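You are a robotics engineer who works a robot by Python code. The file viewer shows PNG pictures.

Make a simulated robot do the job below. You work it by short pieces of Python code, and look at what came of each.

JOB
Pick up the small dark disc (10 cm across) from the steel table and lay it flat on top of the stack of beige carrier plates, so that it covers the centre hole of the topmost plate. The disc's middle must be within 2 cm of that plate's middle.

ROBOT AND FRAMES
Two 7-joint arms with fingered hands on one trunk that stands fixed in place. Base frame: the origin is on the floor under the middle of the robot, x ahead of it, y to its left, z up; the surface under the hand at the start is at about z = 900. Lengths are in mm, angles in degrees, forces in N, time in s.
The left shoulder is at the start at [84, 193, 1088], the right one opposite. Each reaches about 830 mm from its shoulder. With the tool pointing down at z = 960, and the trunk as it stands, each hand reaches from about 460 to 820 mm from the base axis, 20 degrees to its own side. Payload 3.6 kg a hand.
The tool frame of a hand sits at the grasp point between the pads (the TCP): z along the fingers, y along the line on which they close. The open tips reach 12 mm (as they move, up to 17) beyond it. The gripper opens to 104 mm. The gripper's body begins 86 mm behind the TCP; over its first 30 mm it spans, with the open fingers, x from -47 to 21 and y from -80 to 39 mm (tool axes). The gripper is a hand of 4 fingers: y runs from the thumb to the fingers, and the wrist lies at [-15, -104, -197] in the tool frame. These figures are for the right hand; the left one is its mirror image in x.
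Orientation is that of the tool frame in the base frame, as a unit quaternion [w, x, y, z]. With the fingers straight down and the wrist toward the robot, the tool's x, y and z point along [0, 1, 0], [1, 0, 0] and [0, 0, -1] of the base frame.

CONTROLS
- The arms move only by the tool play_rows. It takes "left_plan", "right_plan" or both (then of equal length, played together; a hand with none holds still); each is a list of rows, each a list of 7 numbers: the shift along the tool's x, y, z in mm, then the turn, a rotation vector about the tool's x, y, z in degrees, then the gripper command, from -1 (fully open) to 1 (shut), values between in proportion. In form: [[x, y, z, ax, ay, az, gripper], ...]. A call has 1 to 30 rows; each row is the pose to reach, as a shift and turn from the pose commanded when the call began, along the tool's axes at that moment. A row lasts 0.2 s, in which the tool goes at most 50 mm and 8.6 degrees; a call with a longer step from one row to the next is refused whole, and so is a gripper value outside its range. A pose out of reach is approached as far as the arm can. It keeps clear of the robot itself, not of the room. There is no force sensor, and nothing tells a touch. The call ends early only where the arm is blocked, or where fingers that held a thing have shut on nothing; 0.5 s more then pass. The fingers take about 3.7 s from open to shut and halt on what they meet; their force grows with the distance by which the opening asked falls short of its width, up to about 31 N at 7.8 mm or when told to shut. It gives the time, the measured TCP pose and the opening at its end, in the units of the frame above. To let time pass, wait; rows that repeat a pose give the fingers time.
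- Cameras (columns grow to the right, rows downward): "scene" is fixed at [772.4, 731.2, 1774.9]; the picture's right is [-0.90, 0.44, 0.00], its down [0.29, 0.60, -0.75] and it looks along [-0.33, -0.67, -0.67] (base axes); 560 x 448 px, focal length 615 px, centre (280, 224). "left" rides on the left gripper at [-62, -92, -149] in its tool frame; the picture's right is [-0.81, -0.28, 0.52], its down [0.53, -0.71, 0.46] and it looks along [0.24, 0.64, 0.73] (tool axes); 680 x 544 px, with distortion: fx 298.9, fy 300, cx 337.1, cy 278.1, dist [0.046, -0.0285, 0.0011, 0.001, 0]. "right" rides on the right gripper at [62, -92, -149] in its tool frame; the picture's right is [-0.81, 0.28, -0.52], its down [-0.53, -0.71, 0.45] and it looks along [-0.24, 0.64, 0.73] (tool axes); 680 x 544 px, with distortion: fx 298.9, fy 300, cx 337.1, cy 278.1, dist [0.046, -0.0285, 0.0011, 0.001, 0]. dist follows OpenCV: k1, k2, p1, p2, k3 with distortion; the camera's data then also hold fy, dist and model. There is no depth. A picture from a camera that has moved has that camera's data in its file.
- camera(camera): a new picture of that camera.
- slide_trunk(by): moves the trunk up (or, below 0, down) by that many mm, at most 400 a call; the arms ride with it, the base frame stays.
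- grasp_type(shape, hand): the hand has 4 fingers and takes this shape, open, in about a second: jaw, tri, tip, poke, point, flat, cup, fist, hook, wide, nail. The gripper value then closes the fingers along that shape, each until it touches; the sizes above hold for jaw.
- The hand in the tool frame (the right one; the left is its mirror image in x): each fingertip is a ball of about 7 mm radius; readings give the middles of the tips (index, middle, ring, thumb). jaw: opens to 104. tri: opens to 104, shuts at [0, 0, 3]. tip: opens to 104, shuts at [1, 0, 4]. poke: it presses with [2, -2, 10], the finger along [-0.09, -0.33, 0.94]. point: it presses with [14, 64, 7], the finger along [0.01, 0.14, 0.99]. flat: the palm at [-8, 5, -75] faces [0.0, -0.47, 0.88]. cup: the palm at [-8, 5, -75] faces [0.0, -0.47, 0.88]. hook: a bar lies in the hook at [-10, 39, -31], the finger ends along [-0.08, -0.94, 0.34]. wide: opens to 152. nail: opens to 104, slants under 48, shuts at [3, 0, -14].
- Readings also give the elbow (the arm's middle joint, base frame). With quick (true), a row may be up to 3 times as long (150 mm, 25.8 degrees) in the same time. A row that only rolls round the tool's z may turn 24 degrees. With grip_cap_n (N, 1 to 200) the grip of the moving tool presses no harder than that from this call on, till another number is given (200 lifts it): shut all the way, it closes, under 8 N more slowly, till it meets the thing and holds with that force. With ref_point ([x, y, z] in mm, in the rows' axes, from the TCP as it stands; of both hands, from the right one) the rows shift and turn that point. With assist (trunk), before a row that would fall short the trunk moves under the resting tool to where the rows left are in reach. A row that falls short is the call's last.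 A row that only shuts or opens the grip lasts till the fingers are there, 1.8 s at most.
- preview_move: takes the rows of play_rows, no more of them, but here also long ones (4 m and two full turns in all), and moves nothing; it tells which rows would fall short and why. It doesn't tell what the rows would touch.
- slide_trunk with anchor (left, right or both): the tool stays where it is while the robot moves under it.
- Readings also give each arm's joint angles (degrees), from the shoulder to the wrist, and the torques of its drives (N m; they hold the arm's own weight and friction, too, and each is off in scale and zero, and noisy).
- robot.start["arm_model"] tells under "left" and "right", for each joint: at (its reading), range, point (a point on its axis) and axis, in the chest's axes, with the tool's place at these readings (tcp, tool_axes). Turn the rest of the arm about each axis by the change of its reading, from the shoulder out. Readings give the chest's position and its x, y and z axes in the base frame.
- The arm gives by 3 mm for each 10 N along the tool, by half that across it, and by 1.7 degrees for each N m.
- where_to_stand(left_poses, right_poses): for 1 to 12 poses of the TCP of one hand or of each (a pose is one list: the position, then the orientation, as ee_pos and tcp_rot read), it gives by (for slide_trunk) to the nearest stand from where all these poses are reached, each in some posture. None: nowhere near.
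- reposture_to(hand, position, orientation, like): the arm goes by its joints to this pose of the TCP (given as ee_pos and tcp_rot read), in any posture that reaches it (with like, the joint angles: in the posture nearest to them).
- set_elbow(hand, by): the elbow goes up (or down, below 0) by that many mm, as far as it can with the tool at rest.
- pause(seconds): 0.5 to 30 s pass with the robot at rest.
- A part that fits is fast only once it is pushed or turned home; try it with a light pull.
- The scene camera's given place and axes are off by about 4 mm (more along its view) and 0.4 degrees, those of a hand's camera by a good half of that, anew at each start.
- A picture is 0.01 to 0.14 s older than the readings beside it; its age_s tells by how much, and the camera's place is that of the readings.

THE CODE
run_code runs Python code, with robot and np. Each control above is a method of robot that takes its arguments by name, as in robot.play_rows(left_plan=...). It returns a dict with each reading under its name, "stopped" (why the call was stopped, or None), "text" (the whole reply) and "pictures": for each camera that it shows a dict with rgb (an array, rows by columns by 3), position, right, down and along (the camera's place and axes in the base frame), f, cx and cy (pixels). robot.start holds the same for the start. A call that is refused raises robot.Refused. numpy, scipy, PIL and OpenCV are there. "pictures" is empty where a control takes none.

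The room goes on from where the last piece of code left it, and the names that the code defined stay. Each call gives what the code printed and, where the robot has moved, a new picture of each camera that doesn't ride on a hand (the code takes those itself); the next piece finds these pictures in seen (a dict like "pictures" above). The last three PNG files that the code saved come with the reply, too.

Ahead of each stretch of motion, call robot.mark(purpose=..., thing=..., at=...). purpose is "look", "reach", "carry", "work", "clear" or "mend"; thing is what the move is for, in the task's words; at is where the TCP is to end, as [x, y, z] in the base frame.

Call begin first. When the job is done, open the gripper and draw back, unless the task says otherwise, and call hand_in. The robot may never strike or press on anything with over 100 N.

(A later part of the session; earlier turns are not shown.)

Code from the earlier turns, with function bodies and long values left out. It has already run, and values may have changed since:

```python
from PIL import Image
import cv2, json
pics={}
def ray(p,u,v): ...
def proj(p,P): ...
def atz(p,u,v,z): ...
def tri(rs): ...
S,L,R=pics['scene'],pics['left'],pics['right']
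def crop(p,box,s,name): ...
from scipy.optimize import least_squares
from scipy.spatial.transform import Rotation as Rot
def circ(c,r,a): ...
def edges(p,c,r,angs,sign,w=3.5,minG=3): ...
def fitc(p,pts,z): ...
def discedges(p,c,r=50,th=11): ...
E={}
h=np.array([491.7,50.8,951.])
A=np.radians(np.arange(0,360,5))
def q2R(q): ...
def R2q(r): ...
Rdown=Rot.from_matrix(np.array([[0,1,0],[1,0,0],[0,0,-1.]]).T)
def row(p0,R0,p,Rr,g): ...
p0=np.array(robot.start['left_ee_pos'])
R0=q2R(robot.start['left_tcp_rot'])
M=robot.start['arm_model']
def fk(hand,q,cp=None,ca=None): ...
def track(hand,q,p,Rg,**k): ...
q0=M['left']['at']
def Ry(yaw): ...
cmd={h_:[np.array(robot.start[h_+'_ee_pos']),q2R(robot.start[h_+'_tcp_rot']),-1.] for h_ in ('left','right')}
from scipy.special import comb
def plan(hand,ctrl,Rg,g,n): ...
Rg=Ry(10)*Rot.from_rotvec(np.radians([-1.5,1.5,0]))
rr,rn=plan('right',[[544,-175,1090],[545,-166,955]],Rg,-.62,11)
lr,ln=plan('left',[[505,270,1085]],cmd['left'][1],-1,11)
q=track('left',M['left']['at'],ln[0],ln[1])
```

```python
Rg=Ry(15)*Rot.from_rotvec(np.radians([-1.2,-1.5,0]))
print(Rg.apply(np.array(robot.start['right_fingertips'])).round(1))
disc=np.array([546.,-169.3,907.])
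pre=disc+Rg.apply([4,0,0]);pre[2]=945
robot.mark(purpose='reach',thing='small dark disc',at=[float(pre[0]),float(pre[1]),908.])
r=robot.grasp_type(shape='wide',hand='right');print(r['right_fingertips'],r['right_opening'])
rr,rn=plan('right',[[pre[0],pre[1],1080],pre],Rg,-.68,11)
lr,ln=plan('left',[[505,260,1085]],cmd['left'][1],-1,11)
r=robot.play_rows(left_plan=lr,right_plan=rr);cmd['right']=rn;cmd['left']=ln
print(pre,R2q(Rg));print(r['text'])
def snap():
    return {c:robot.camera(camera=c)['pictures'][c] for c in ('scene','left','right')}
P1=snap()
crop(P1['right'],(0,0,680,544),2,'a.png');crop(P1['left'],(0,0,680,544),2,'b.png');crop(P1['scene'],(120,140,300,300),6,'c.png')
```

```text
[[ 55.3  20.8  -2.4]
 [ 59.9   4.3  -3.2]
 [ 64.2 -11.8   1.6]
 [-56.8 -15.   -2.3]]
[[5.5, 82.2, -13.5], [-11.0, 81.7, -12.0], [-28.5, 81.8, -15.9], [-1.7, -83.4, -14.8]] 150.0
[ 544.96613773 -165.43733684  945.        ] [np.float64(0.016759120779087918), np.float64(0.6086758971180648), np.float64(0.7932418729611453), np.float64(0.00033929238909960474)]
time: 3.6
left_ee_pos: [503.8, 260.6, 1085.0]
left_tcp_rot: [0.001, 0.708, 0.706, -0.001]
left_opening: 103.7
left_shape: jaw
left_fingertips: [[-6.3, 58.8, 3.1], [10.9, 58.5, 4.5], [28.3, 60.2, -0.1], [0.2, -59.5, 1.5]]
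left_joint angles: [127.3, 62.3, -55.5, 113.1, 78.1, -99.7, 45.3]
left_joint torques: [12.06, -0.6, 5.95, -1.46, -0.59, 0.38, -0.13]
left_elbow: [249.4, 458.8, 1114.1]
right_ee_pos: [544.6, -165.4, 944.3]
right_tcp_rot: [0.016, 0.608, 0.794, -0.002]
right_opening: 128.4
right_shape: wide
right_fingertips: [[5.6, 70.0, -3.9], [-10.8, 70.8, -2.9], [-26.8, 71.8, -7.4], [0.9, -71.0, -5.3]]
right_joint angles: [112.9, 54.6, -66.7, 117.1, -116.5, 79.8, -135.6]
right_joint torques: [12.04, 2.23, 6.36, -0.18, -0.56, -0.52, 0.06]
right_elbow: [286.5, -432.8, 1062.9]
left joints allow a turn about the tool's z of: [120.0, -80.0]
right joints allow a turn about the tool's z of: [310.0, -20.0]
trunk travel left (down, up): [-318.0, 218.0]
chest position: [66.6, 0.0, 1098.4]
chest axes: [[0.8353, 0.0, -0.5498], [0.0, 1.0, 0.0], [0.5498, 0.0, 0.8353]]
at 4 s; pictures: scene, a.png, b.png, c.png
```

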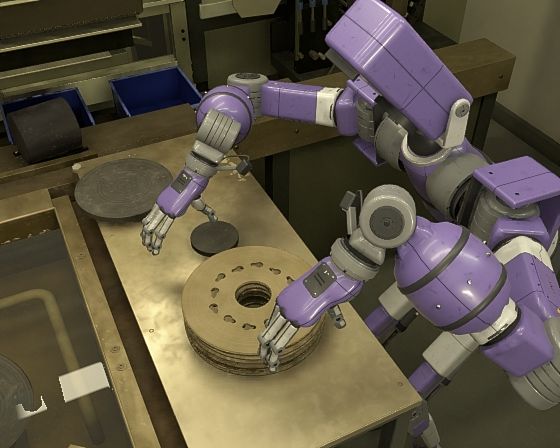

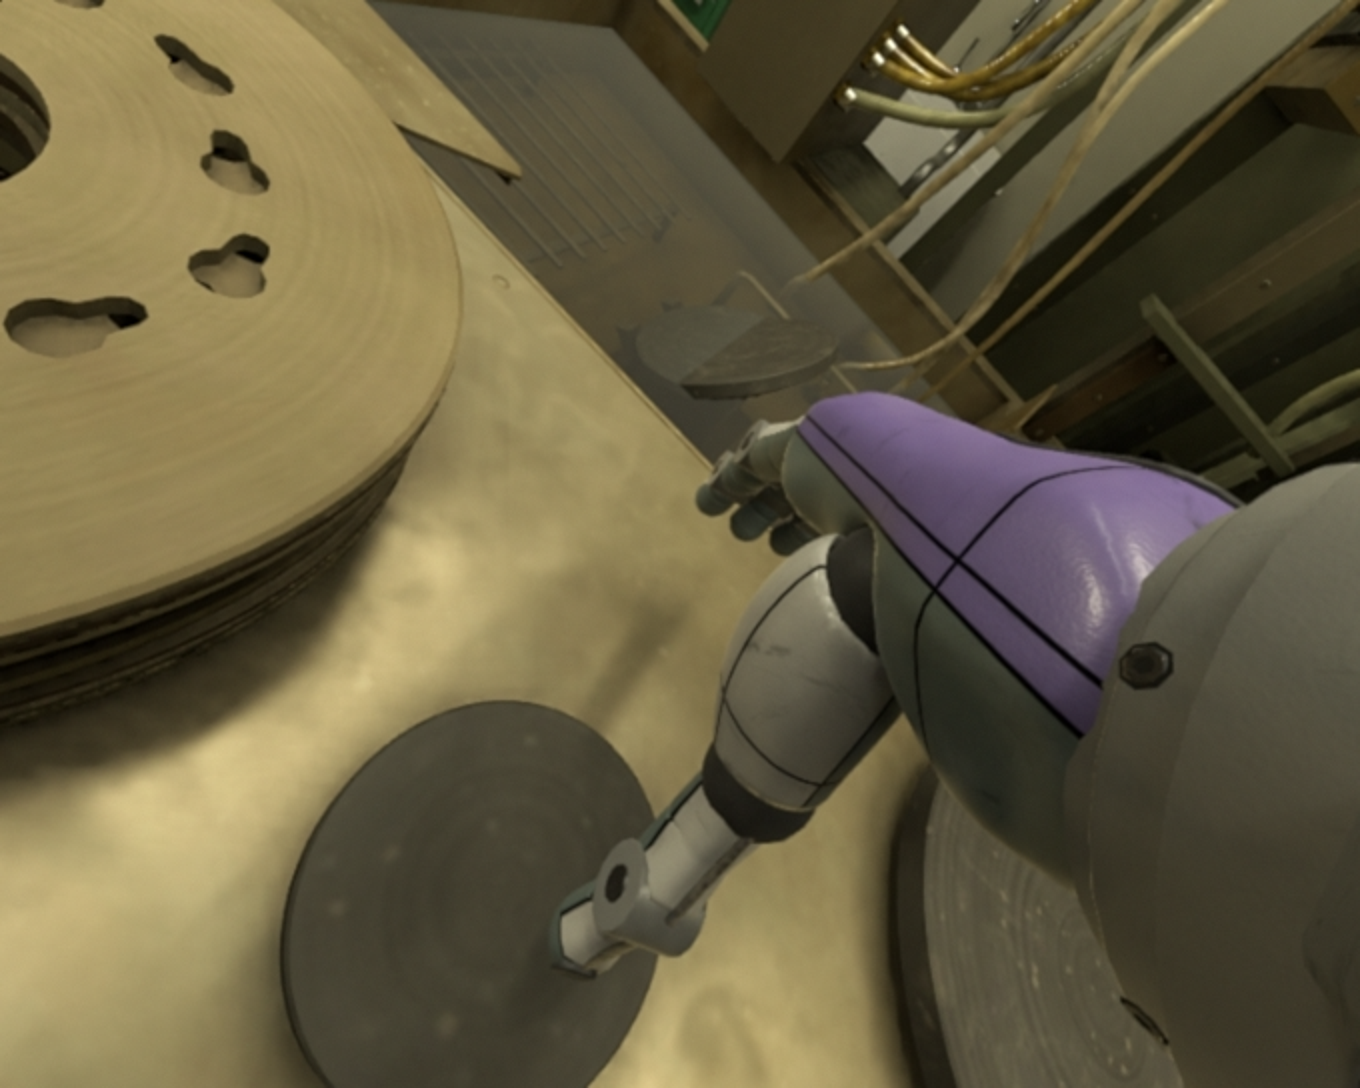

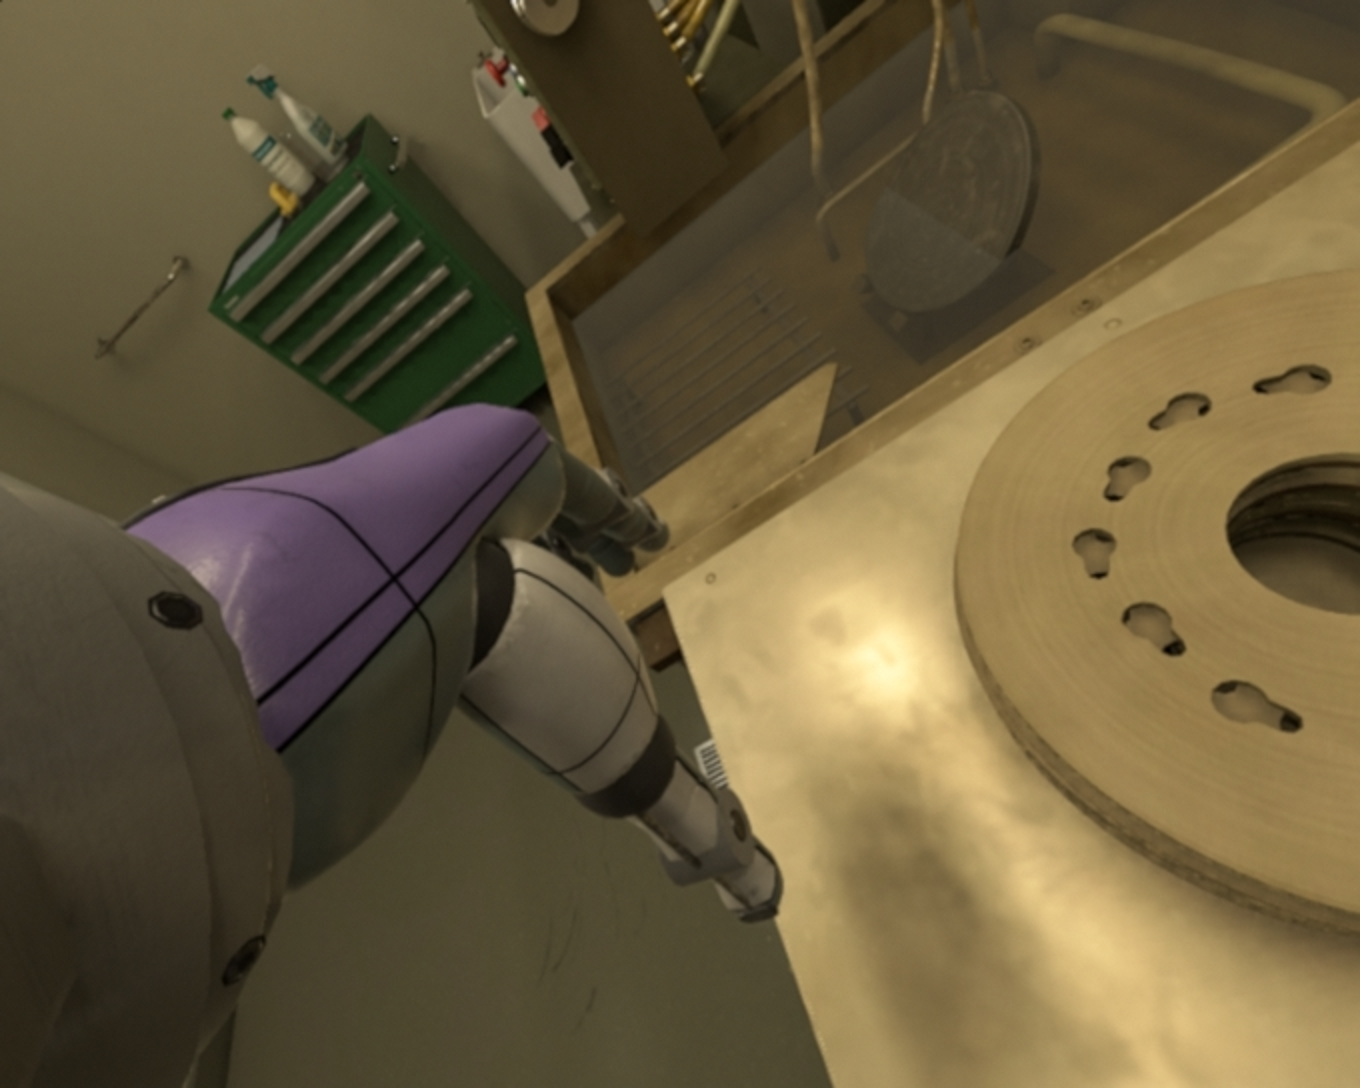

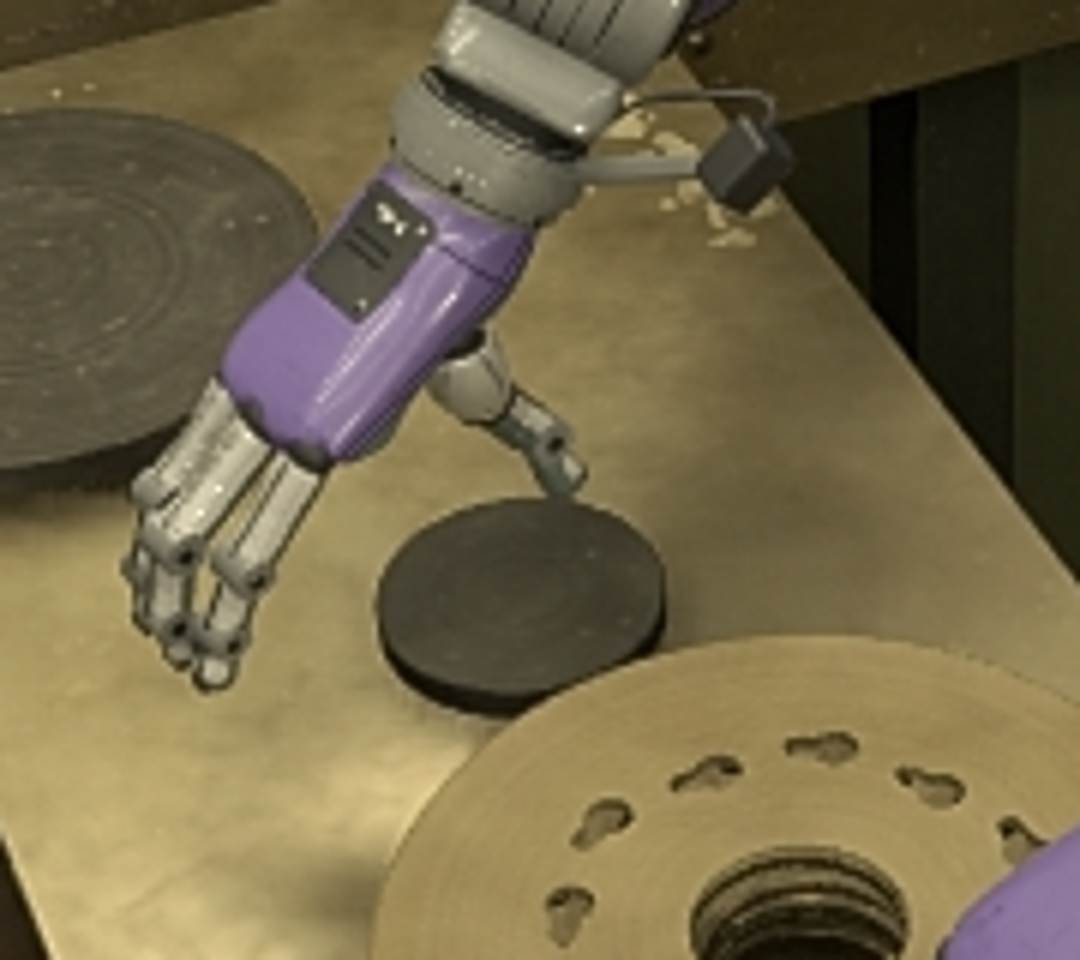

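```python
P2=snap()
print('change',np.abs(P2['right']['rgb'].astype(float)-P1['right']['rgb'])[340:,130:340].mean())
S1,R1,L1=P2['scene'],P2['right'],P2['left']
c1=atz(S1,120+521/6-.5,140+598/6-.5,905);print(c1)
print(atz(R1,490/2,885/2,907))
far,near,bot=discedges(S1,c1)
for z in (903,905,907,910):print('scene',z,fitc(S1,np.vstack([far,near]),z))
pts=np.array([(500,701),(400,740),(320,825),(287,930),(300,1030),(600,738),(645,800),(650,985),(605,1065)])/2
x,_=fitc(R1,pts,907);print(x,_)
e=edges(R1,np.array([x[0],x[1],907]),x[2],np.radians(np.arange(0,360,3)),1,w=4)
e=e[~((e[:,0]>300)&(e[:,1]>400)&(e[:,1]<485))];e=e[e[:,0]>185]
for z in (903,905,907,910,913):print('right',z,fitc(R1,e,z))
print('mark',tri([ray(R,193/2-.25,382/2-.25),ray(R1,501/2-.25,282/2-.25)]),tri([ray(L,900/2-.25,490/2-.25),ray(L1,1112/2-.25,323/2-.25)]))
for a,b in (((585,195),(531,741)),((517,347),(492,826)),((305,405),(391,853)),((215,488),(336,907)),((478,638),(447,1022)),((742,323),(604,822))):
    print(tri([ray(R,90+a[0]/9-.5,270+a[1]/9-.5)]+[(np.array([0,0,907.]),np.array([1.,0,0]))])[0][:0],atz(R,90+a[0]/9-.5,270+a[1]/9-.5,907).round(1),atz(R1,b[0]/2-.5,b[1]/2-.5,907).round(1))
im=cv2.resize(R1['rgb'],None,fx=2,fy=2,interpolation=cv2.INTER_CUBIC)
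for u,v in e:cv2.circle(im,(int(u*2+.5),int(v*2+.5)),1,(255,0,0),-1)
T=np.array(r['right_ee_pos'])+q2R(r['right_tcp_rot']).apply(r['right_fingertips']);print(T.round(1))
for u,v in proj(R1,T):cv2.circle(im,(int(u*2+.5),int(v*2+.5)),3,(0,255,0),-1)
Image.fromarray(im).save('a.png')
im=cv2.resize(S1['rgb'][180:280,130:250],None,fx=10,fy=10,interpolation=cv2.INTER_CUBIC)
for u,v in proj(S1,T):cv2.circle(im,(int((u-130+.5)*10),int((v-180+.5)*10)),3,(0,255,0),-1)
Image.fromarray(im).save('b.png')
```

```text
change 2.030267662620604
[ 500.68061768 -166.23329443  905.        ]
[ 480.97935609 -168.38623387  907.        ]
scene 903 (array([ 494.7, -169.4,   49.4]), np.float64(4.75))
scene 905 (array([ 495.4, -167.4,   49.3]), np.float64(4.73))
scene 907 (array([ 496. , -165.3,   49.2]), np.float64(4.72))
scene 910 (array([ 496.9, -162.2,   49.1]), np.float64(4.71))
[ 483.2 -173.    51.2] 0.36
right 903 (array([ 484.6, -173.5,   52.8]), np.float64(0.06))
right 905 (array([ 484.1, -173. ,   52.3]), np.float64(0.06))
right 907 (array([ 483.5, -172.5,   51.7]), np.float64(0.06))
right 910 (array([ 482.8, -171.7,   50.9]), np.float64(0.06))
right 913 (array([ 482., -171.,   50.]), np.float64(0.06))
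mark (array([6.70444767e+02, 3.42322276e-01, 9.02516515e+02]), [np.float64(0.2446803448904741), np.float64(0.24468034489063142)]) (array([672.78513064,   1.56659735, 899.63216699]), [np.float64(0.23649886244650567), np.float64(0.23649886244666493)])
[] [ 579.4 -147.8  907. ] [ 517.2 -151.4  907. ]
[] [ 554.9 -154.8  907. ] [ 492.  -158.4  907. ]
[] [ 534.6 -139.2  907. ] [ 471.2 -142.   907. ]
[] [ 519.8 -138.   907. ] [ 456.  -140.8  907. ]
[] [ 517.5 -175.9  907. ] [ 453.8 -179.4  907. ]
[] [ 573.5 -176.4  907. ] [ 514.8 -185.7  907. ]
[[ 610.6 -141.6  949.2]
 [ 615.7 -157.3  948.7]
 [ 620.7 -172.4  953.6]
 [ 475.7 -182.9  948.4]]
at 4 s; pictures: a.png, b.png
```

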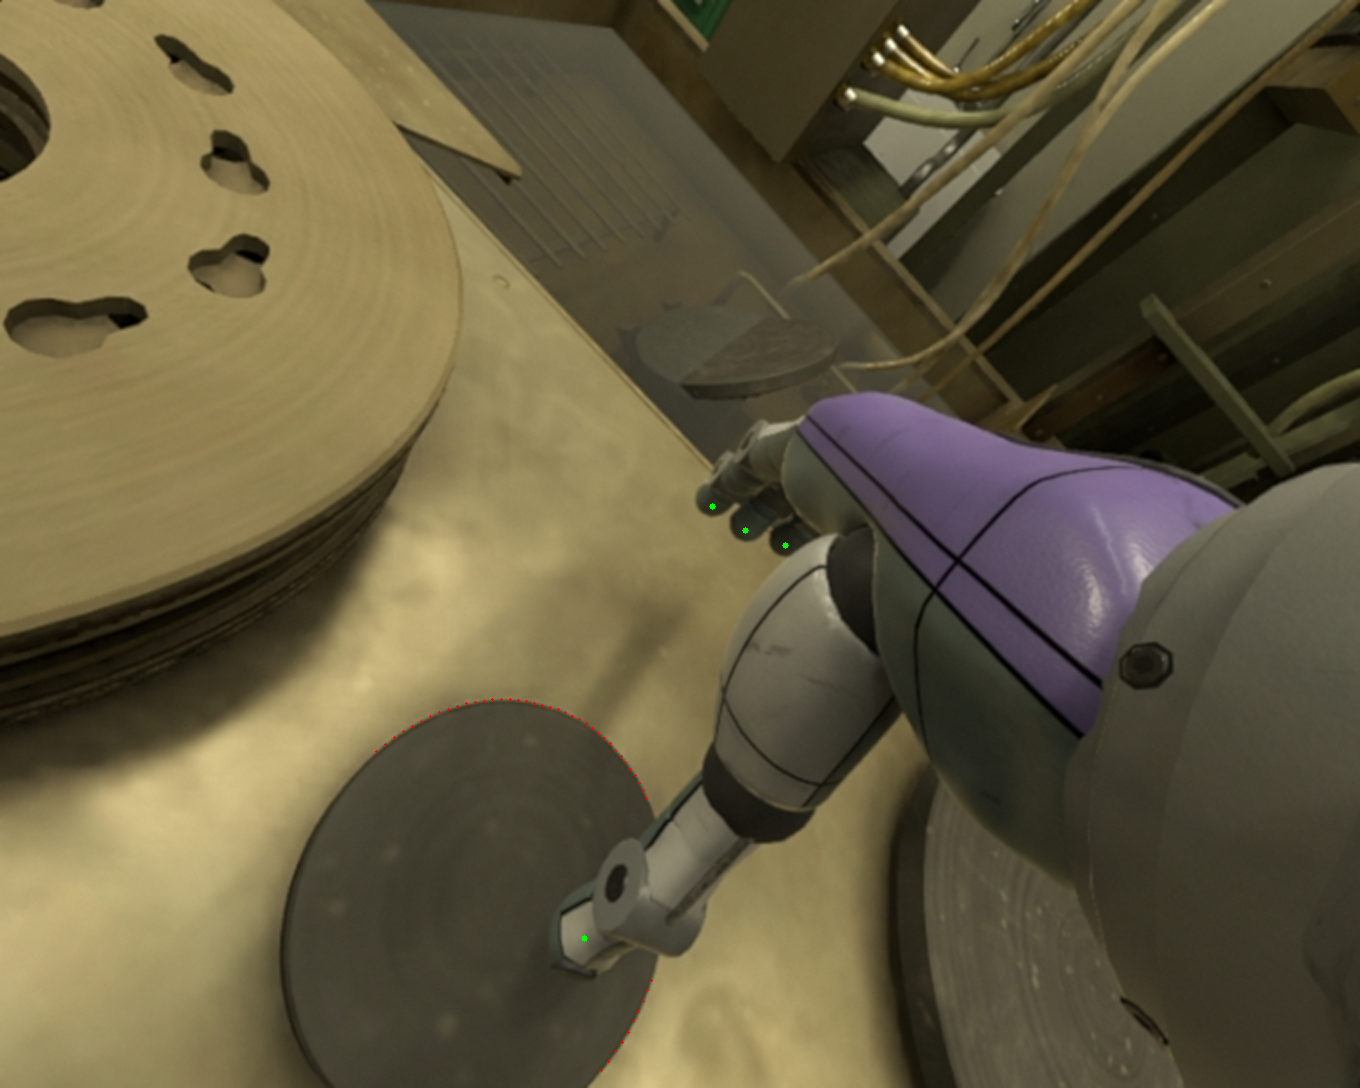

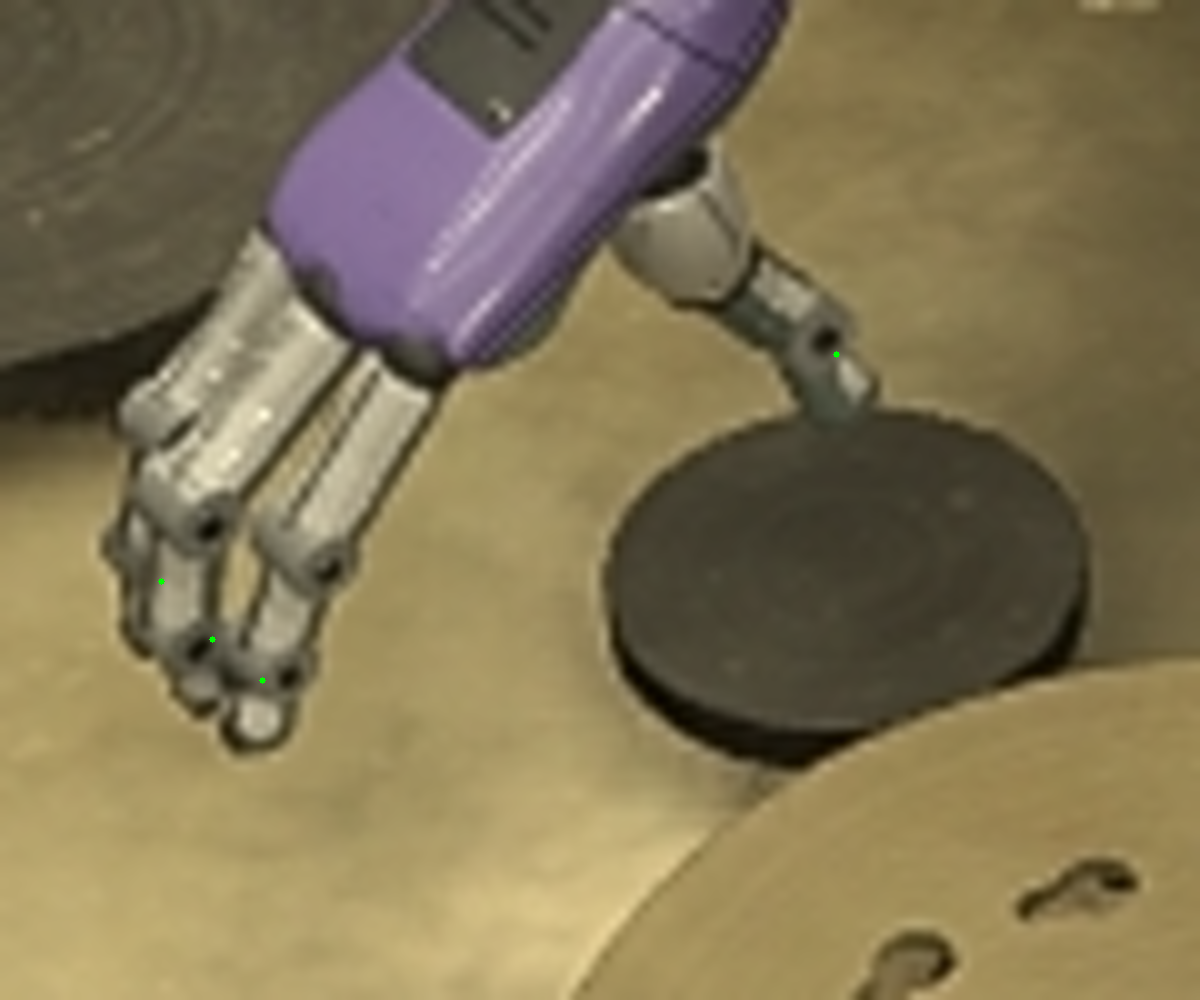

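```python
def adj(p,x):
    B=np.array([p['right'],p['down'],p['along']]).T;B2=B@Rot.from_rotvec(np.radians(x[3:])).as_matrix()
    o=dict(p);o['position']=p['position']+B@x[:3];o['right'],o['down'],o['along']=B2.T;return o
def atzs(p,pts,z): return np.array([atz(p,u,v,z) for u,v in pts])
c1=atz(S1,130+84.3-.5,180+57-.5,905);f1,n1,_=discedges(S1,c1);es1=np.vstack([f1,n1]);print(fitc(S1,es1,905))
# plate outer and hole edge points, picked by eye (2x pictures)
hp=lambda a:np.array(a,float)/2-.5
outL=hp([(1020,500),(900,519),(800,578),(730,680),(710,770),(1200,538),(1300,603),(770,1010)])
holL=hp([(975,690),(901,760),(1005,861),(1084,790),(925,826),(1050,718),(925,708),(1060,842)])
outL1=hp([(957,560),(985,460),(1100,345),(1250,285),(1340,269)])
holL1=hp([(1227,528),(1260,477),(1340,453),(1270,590),(1345,613)])
outR1=hp([(463,300),(440,200),(390,115),(330,50)])
holR1=hp([(50,120),(30,78),(5,57),(30,163),(5,180)])
outR=hp([(135,460),(100,378),(50,327),(5,299)])
obs=[('scene',S,np.vstack(E['scene'][:2]),'d0'),('right',R,np.vstack(E['right'][:1]),'d0'),('right',R,E['right'][2],'b0'),('scene',S1,es1,'d1'),('right',R1,e,'d1'),
('left',L,outL,'o'),('left',L,holL,'h'),('left',L1,outL1,'o'),('left',L1,holL1,'h'),('right',R1,outR1,'o'),('right',R1,holR1,'h'),('right',R,outR,'o')]
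pob=[('scene',S,np.array([454,992])/3-.5,'m'),('left',L,hp((900,490)),'m'),('left',L1,hp((1112,323)),'m'),('right',R,hp((193,382)),'m'),('right',R1,hp((501,282)),'m'),('scene',S,np.array([760,882])/3-.5,'hc'),
('right',R1,hp((712,500)),0),('right',R1,hp((746,525)),1),('right',R1,hp((786,540)),2),('scene',S1,np.array([130+25.6-.5,180+71.6-.5]),0),('scene',S1,np.array([130+83.8-.5,180+39.2-.5]),3)]
ci={'scene':0,'left':6,'right':12}
def res(x):
    d0,d1,zd,rd,zt,hc,ro,rh,m=x[18:20],x[20:22],x[22],x[23],x[24],x[25:28],x[28],x[29],x[30:32]
    o=[x[0:6]/[4,4,6,.4,.4,.4],x[6:12]/[2.3,2.3,3,.23,.23,.23],x[12:18]/[2.3,2.3,3,.23,.23,.23],[(rd-50)/.4]]
    for n,p,pts,k in obs:
        pa=adj(p,x[ci[n]:ci[n]+6]);pts=pts[::max(1,len(pts)//10)]
        c,z,rr_={'d0':(d0,zd,rd),'b0':(d0,zt,rd),'d1':(d1,zd,rd),'o':(hc[:2],hc[2],ro),'h':(hc[:2],hc[2],rh)}[k]
        o.append((np.linalg.norm(atzs(pa,pts,z)[:,:2]-c,axis=1)-rr_)/(1.2 if n=='scene' else .7))
    for n,p,uv,k in pob:
        P=np.r_[m,zt] if k=='m' else hc if k=='hc' else T[k]
        o.append((proj(adj(p,x[ci[n]:ci[n]+6]),P)[0]-uv)/.8)
    return np.concatenate(o)
f=least_squares(res,np.r_[np.zeros(18),546,-169,482,-171,912,50,900,492,51,955,128,30,672,1],loss='soft_l1')
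X=f.x;sd=np.sqrt(np.diag(np.linalg.inv(f.jac.T@f.jac)))
np.set_printoptions(suppress=True)
print(X[:18].round(2));print(X[18:].round(1));print(sd[18:].round(1),np.std(f.fun))
```

```text
(array([ 482.8, -168.5,   49.5]), np.float64(1.99))
[-0.4  -0.74 -0.17  0.32  0.02 -0.04  1.94 -2.18 -2.58 -0.2   0.04  0.06
 -1.02  1.81  0.36 -0.07  0.22  0.18]
[ 543.7 -171.9  480.8 -171.6  912.5   49.7  900.8  491.3   49.2  960.1
  125.8   32.5  671.2   -0.9]
[1.  0.8 1.  0.6 1.1 0.2 1.2 1.2 1.  1.  0.5 0.2 1.4 0.9] 0.8898425706243436
at 4 s; pictures: none, as the robot has not moved
```

```python
A_=lambda n,p:adj(p,X[ci[n]:ci[n]+6])
for n,p,pts,k in obs[5:]:
    print(k,n,np.linalg.norm(atzs(A_(n,p),pts,X[27])[:,:2]-X[25:27],axis=1).round(1))
AA=np.radians(np.arange(0,360,3))
def over(n,p,cs,name,s=2):
    im=cv2.resize(p['rgb'],None,fx=s,fy=s,interpolation=cv2.INTER_CUBIC);pa=A_(n,p)
    for c_,r_ in cs:
        C=circ(c_,r_,AA);d=C-pa['position'];ok=(d@pa['along'])/np.linalg.norm(d,axis=1)>.55
        for u,v in proj(pa,C)[ok]:cv2.circle(im,(int((u+.5)*s),int((v+.5)*s)),1,(255,0,0),-1)
    Image.fromarray(im).save(name)
cs=[(X[25:28],X[28]),(X[25:28],X[29])]
over('left',L,cs,'a.png');over('right',R1,cs,'b.png');over('scene',S1,cs,'c.png',3)
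```

```text
o left [125.9 126.5 125.8 124.8 125.  125.1 122.9 128.9]
h left [32.7 31.9 32.  32.5 32.6 32.7 32.6 32.3]
o left [126.4 125.2 126.8 126.1 125.8]
h left [32.2 31.8 32.4 32.9 32.6]
o right [125.6 125.6 126.6 126.2]
h right [32.6 32.6 32.3 32.5 32.8]
o right [127.  124.1 125.3 125.7]
at 4 s; pictures: a.png, b.png, c.png
```

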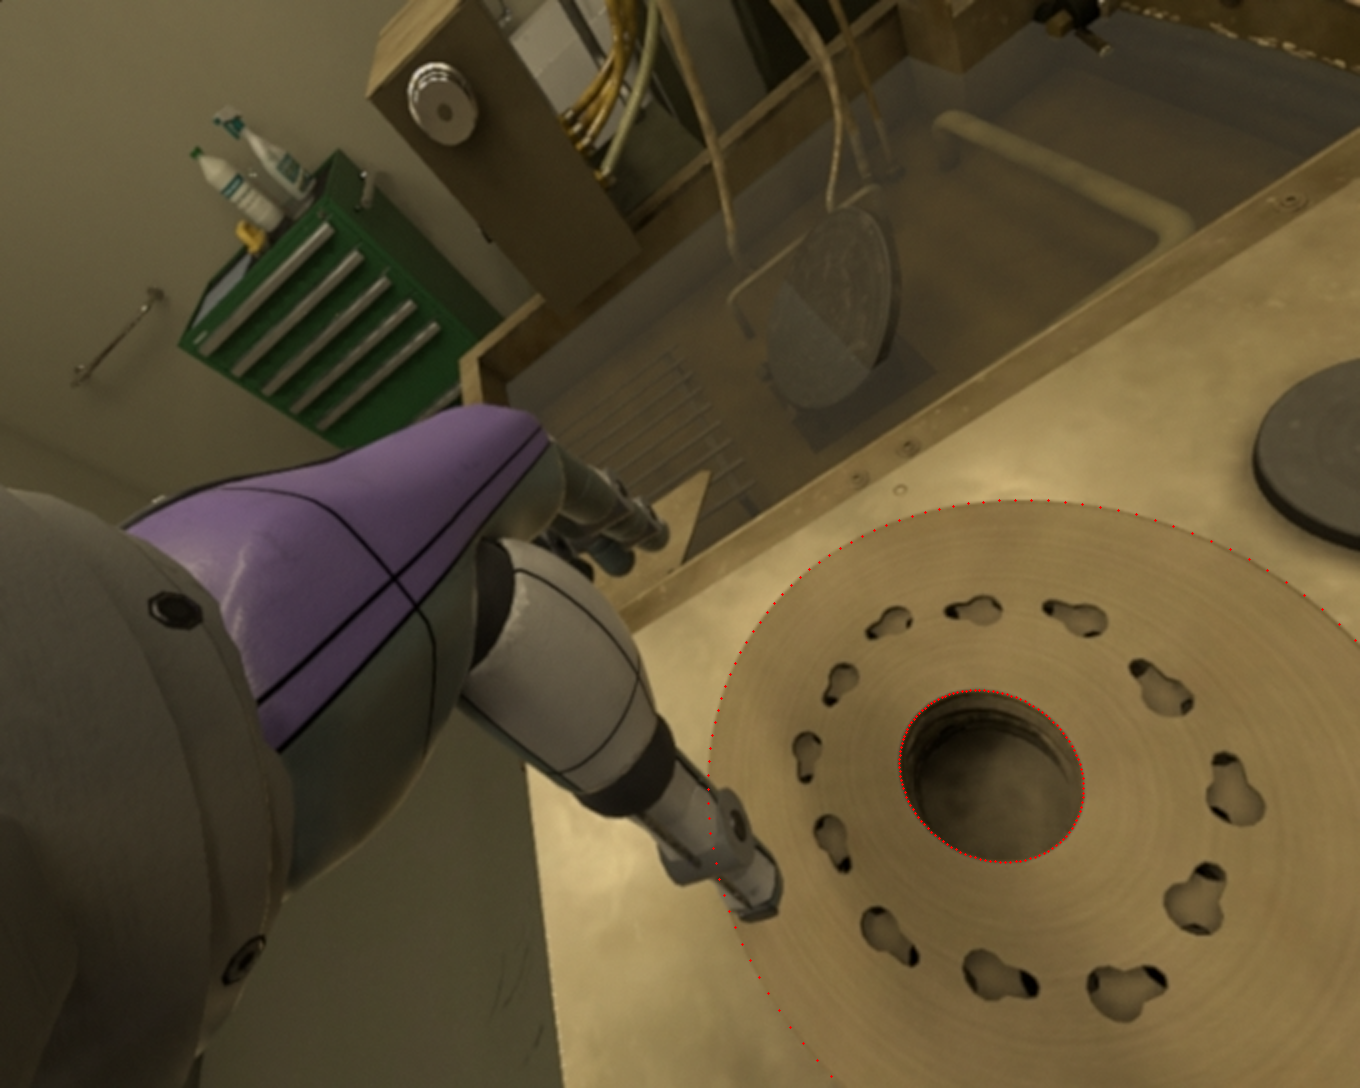

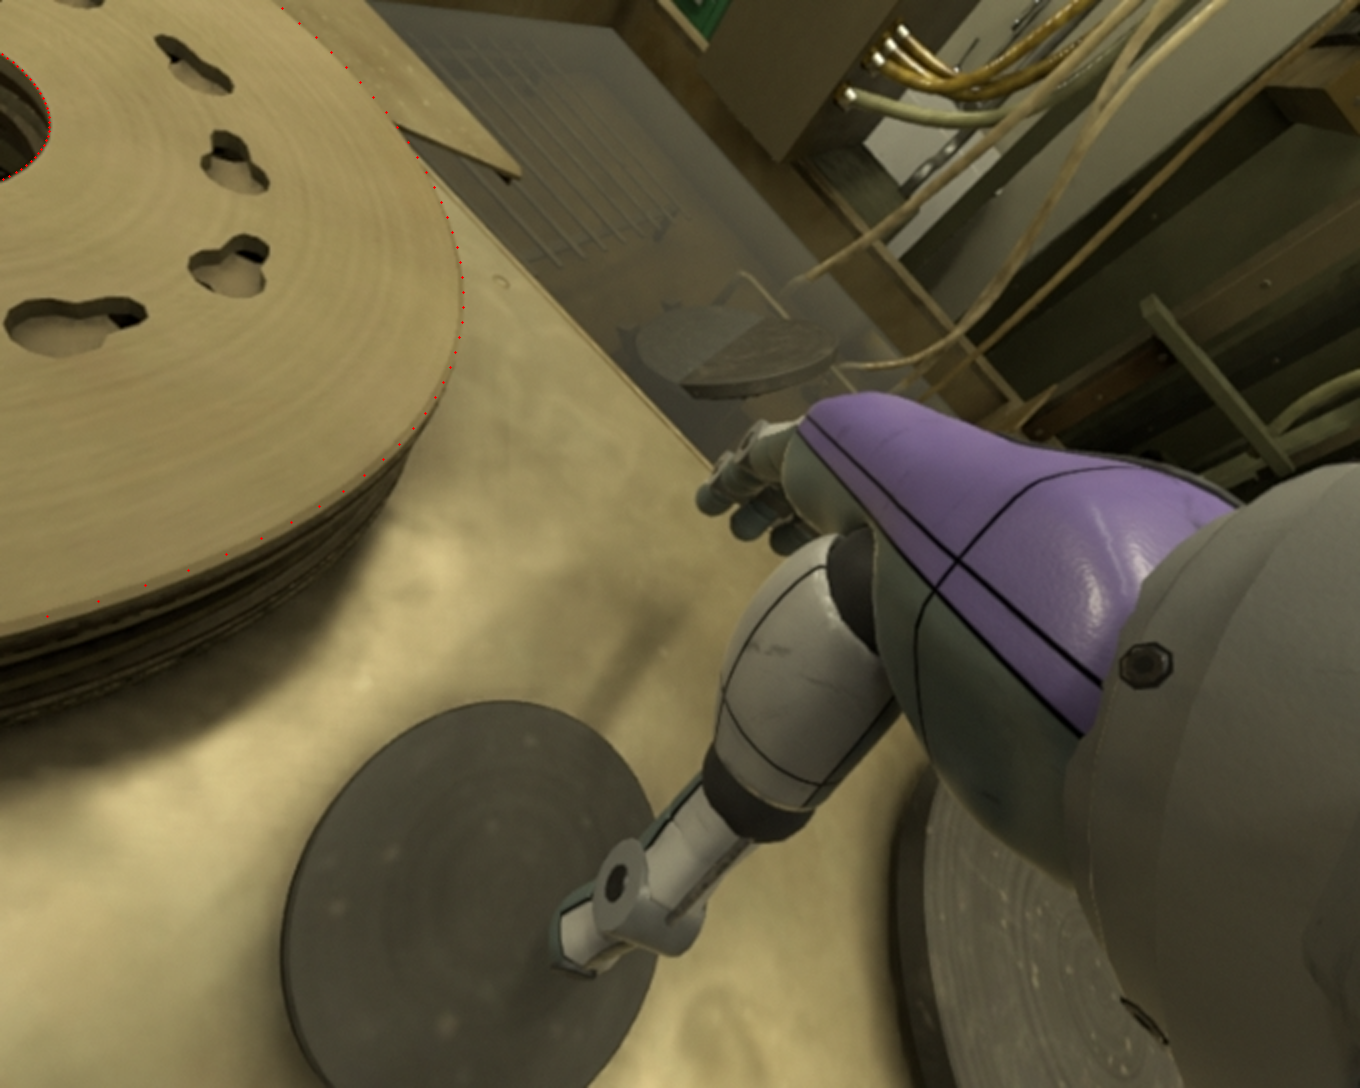

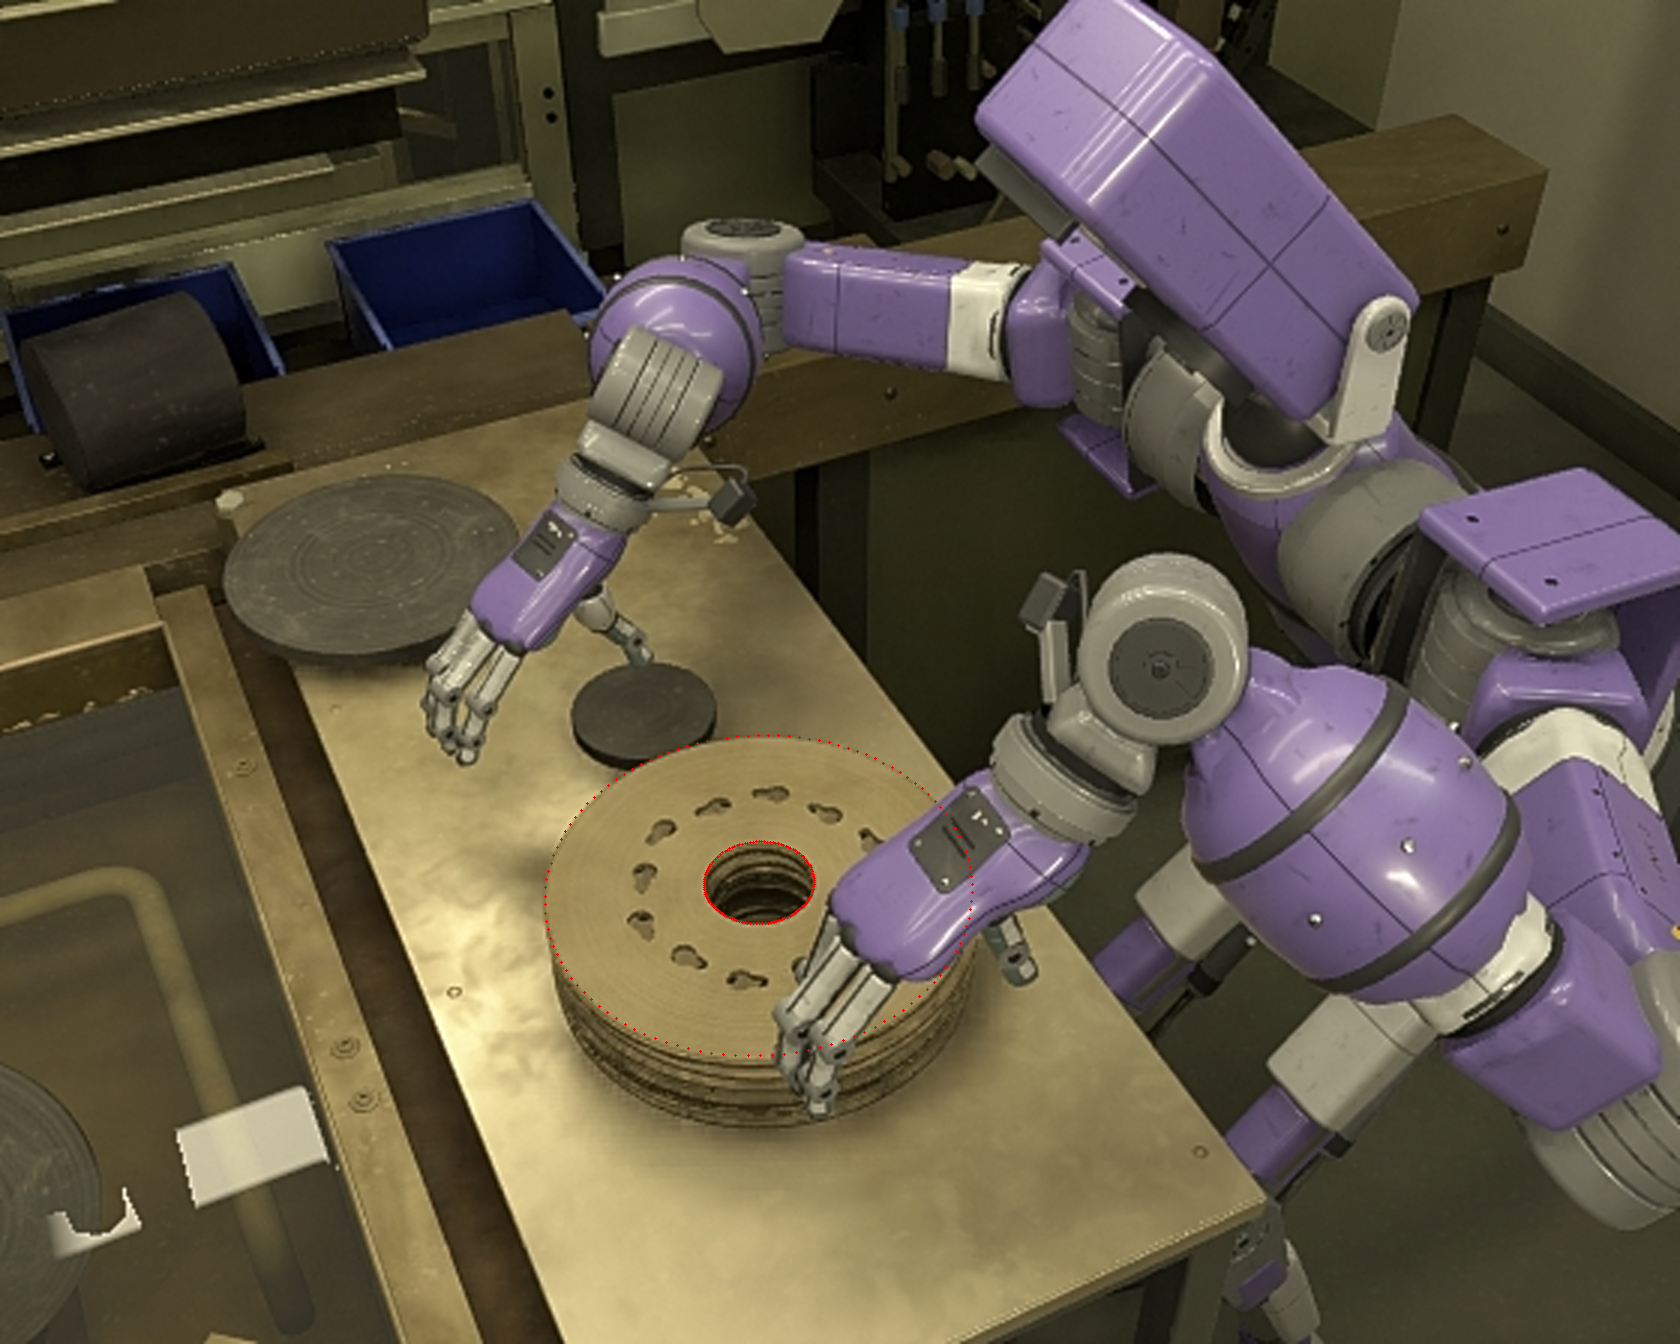

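```python
disc=np.array([480.8,-171.6,912.]);plate=X[25:28].copy()
g=disc+Rg.apply([4,0,0]);g[0]+=.4;g[2]=911.3
rr,rn=plan('right',[[g[0],g[1],945],[g[0],g[1],945],g],Rg,-.68,7)
pv=robot.preview_move(right_plan=rr)['text'];print(pv)
if pv.startswith('every row'):
    robot.mark(purpose='reach',thing='small dark disc',at=[float(v) for v in g])
    r=robot.play_rows(right_plan=rr);cmd['right']=rn
def show(r):
    print(r['stopped'],r['time'],r['chest position'])
    for k in r:
        if k.startswith('right_'):print(k,r[k])
    print('tips',(np.array(r['right_ee_pos'])+q2R(r['right_tcp_rot']).apply(r['right_fingertips'])).round(1).tolist())
print(g);show(r)
P3=snap();over('right',P3['right'],[(disc,50)],'a.png');crop(P3['scene'],(140,150,300,290),7,'b.png')
```

```text
every row is in reach
right fingertips at the last pose, as now bent (base frame): [[546.0, -144.0, 916.0], [552.0, -160.0, 916.0], [557.0, -175.0, 920.0], [411.0, -186.0, 916.0]]
[ 480.16613773 -167.73733684  911.3       ]
None 5.4 [66.5, 0.0, 1099.3]
right_ee_pos [478.0, -167.7, 910.8]
right_tcp_rot [0.016, 0.609, 0.793, -0.002]
right_opening 128.4
right_shape wide
right_fingertips [[5.6, 70.0, -3.9], [-10.8, 70.8, -2.9], [-26.8, 71.8, -7.4], [0.3, -70.6, -6.1]]
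right_joint angles [108.2, 63.0, -68.8, 132.8, -120.9, 78.4, -126.6]
right_joint torques [9.64, 3.18, 5.98, -0.08, -0.66, -0.46, 0.04]
right_elbow [248.1, -460.3, 1054.4]
tips [[544.1, -144.1, 915.7], [549.1, -159.8, 915.2], [554.1, -174.9, 920.1], [409.6, -185.5, 915.7]]
at 5 s; pictures: scene, a.png, b.png
```

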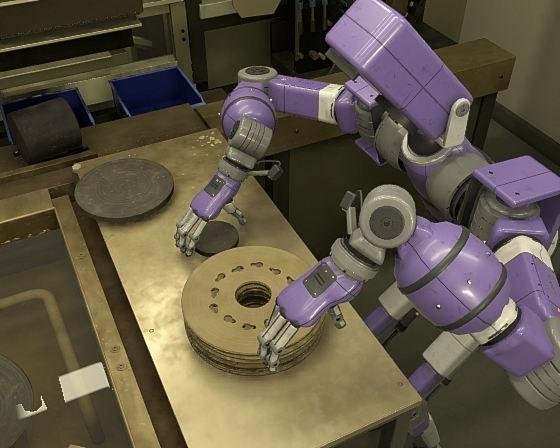

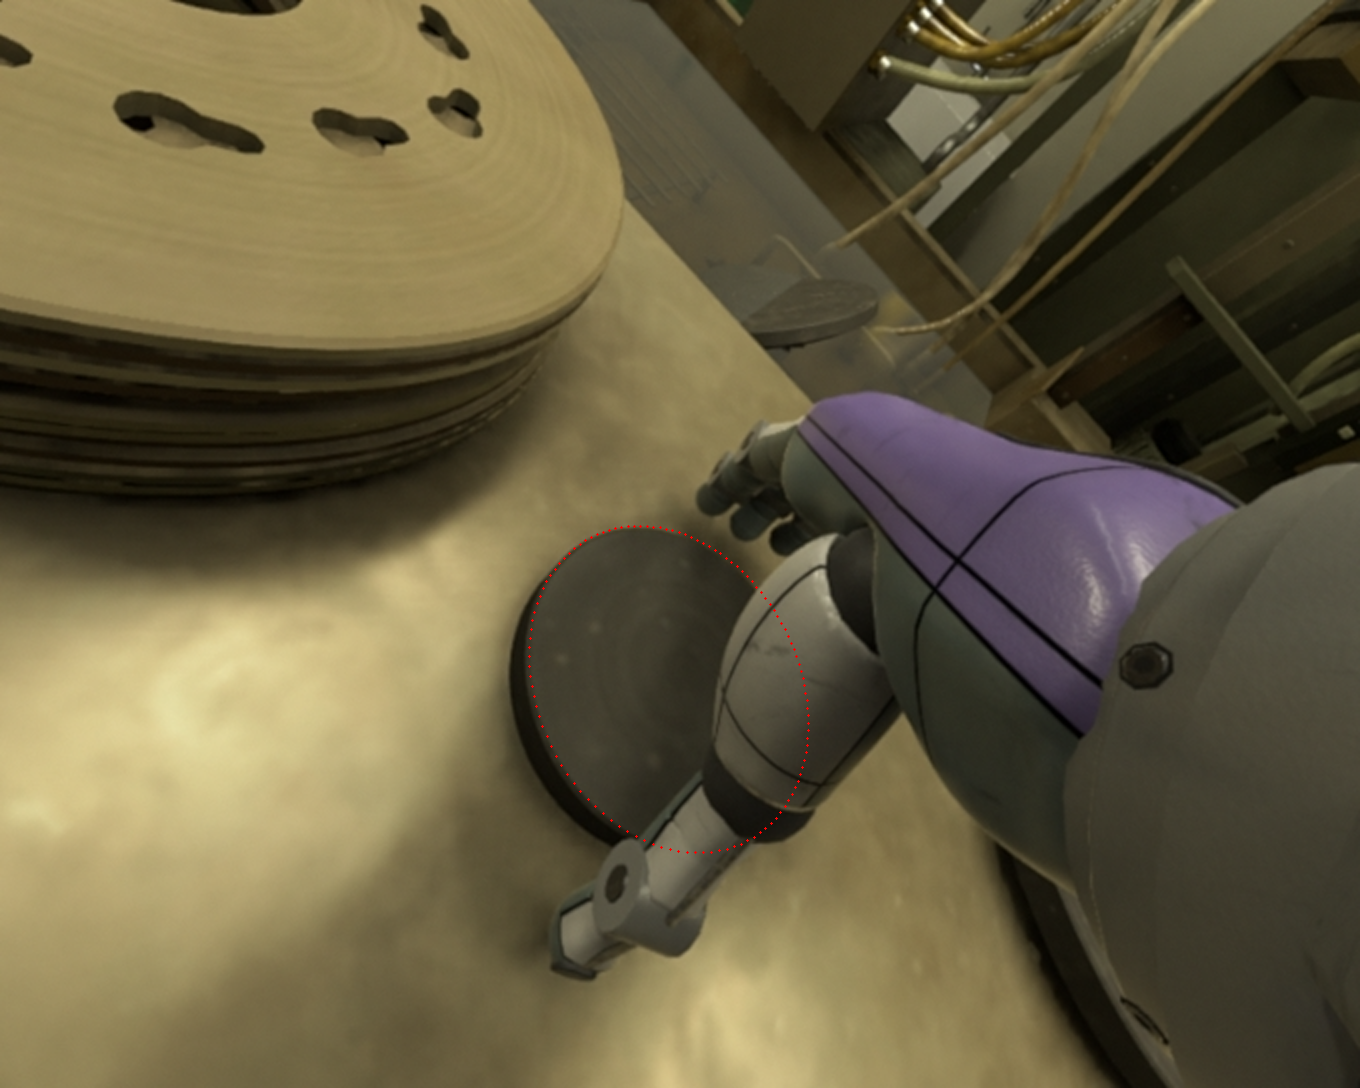

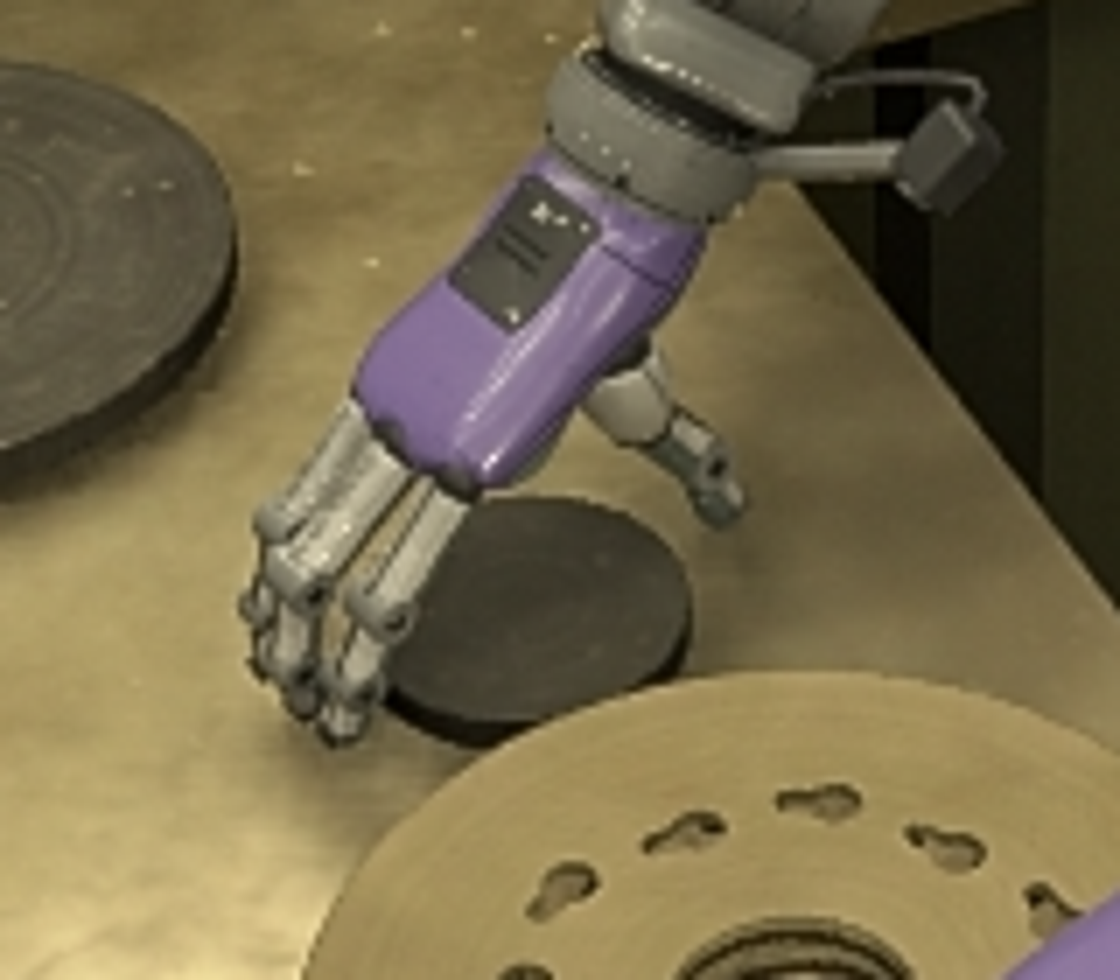

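```python
r=robot.play_rows(right_plan=[[0,0,0,0,0,0,1]],grip_cap_n=25);cmd['right'][2]=1.
show(r);rG=r
P4=snap();over('right',P4['right'],[(disc,50)],'a.png');crop(P4['scene'],(140,150,300,290),7,'b.png')
```

```text
None 7.5 [66.3, 0.0, 1099.3]
right_ee_pos [479.1, -167.9, 911.7]
right_tcp_rot [0.016, 0.609, 0.793, -0.002]
right_opening 93.6
right_shape wide
right_fingertips [[6.2, 51.7, 5.2], [-11.3, 52.7, 4.7], [-28.2, 49.7, -0.2], [-0.2, -57.1, 2.9]]
right_joint angles [108.3, 63.0, -68.7, 132.7, -120.8, 78.4, -126.6]
right_joint torques [9.34, 1.98, 5.55, -0.33, -0.5, -0.31, 0.02]
right_elbow [248.1, -460.3, 1054.4]
tips [[527.6, -148.7, 907.2], [533.0, -165.3, 908.2], [534.4, -182.3, 913.5], [424.1, -182.9, 907.9]]
at 8 s; pictures: scene, a.png, b.png
```

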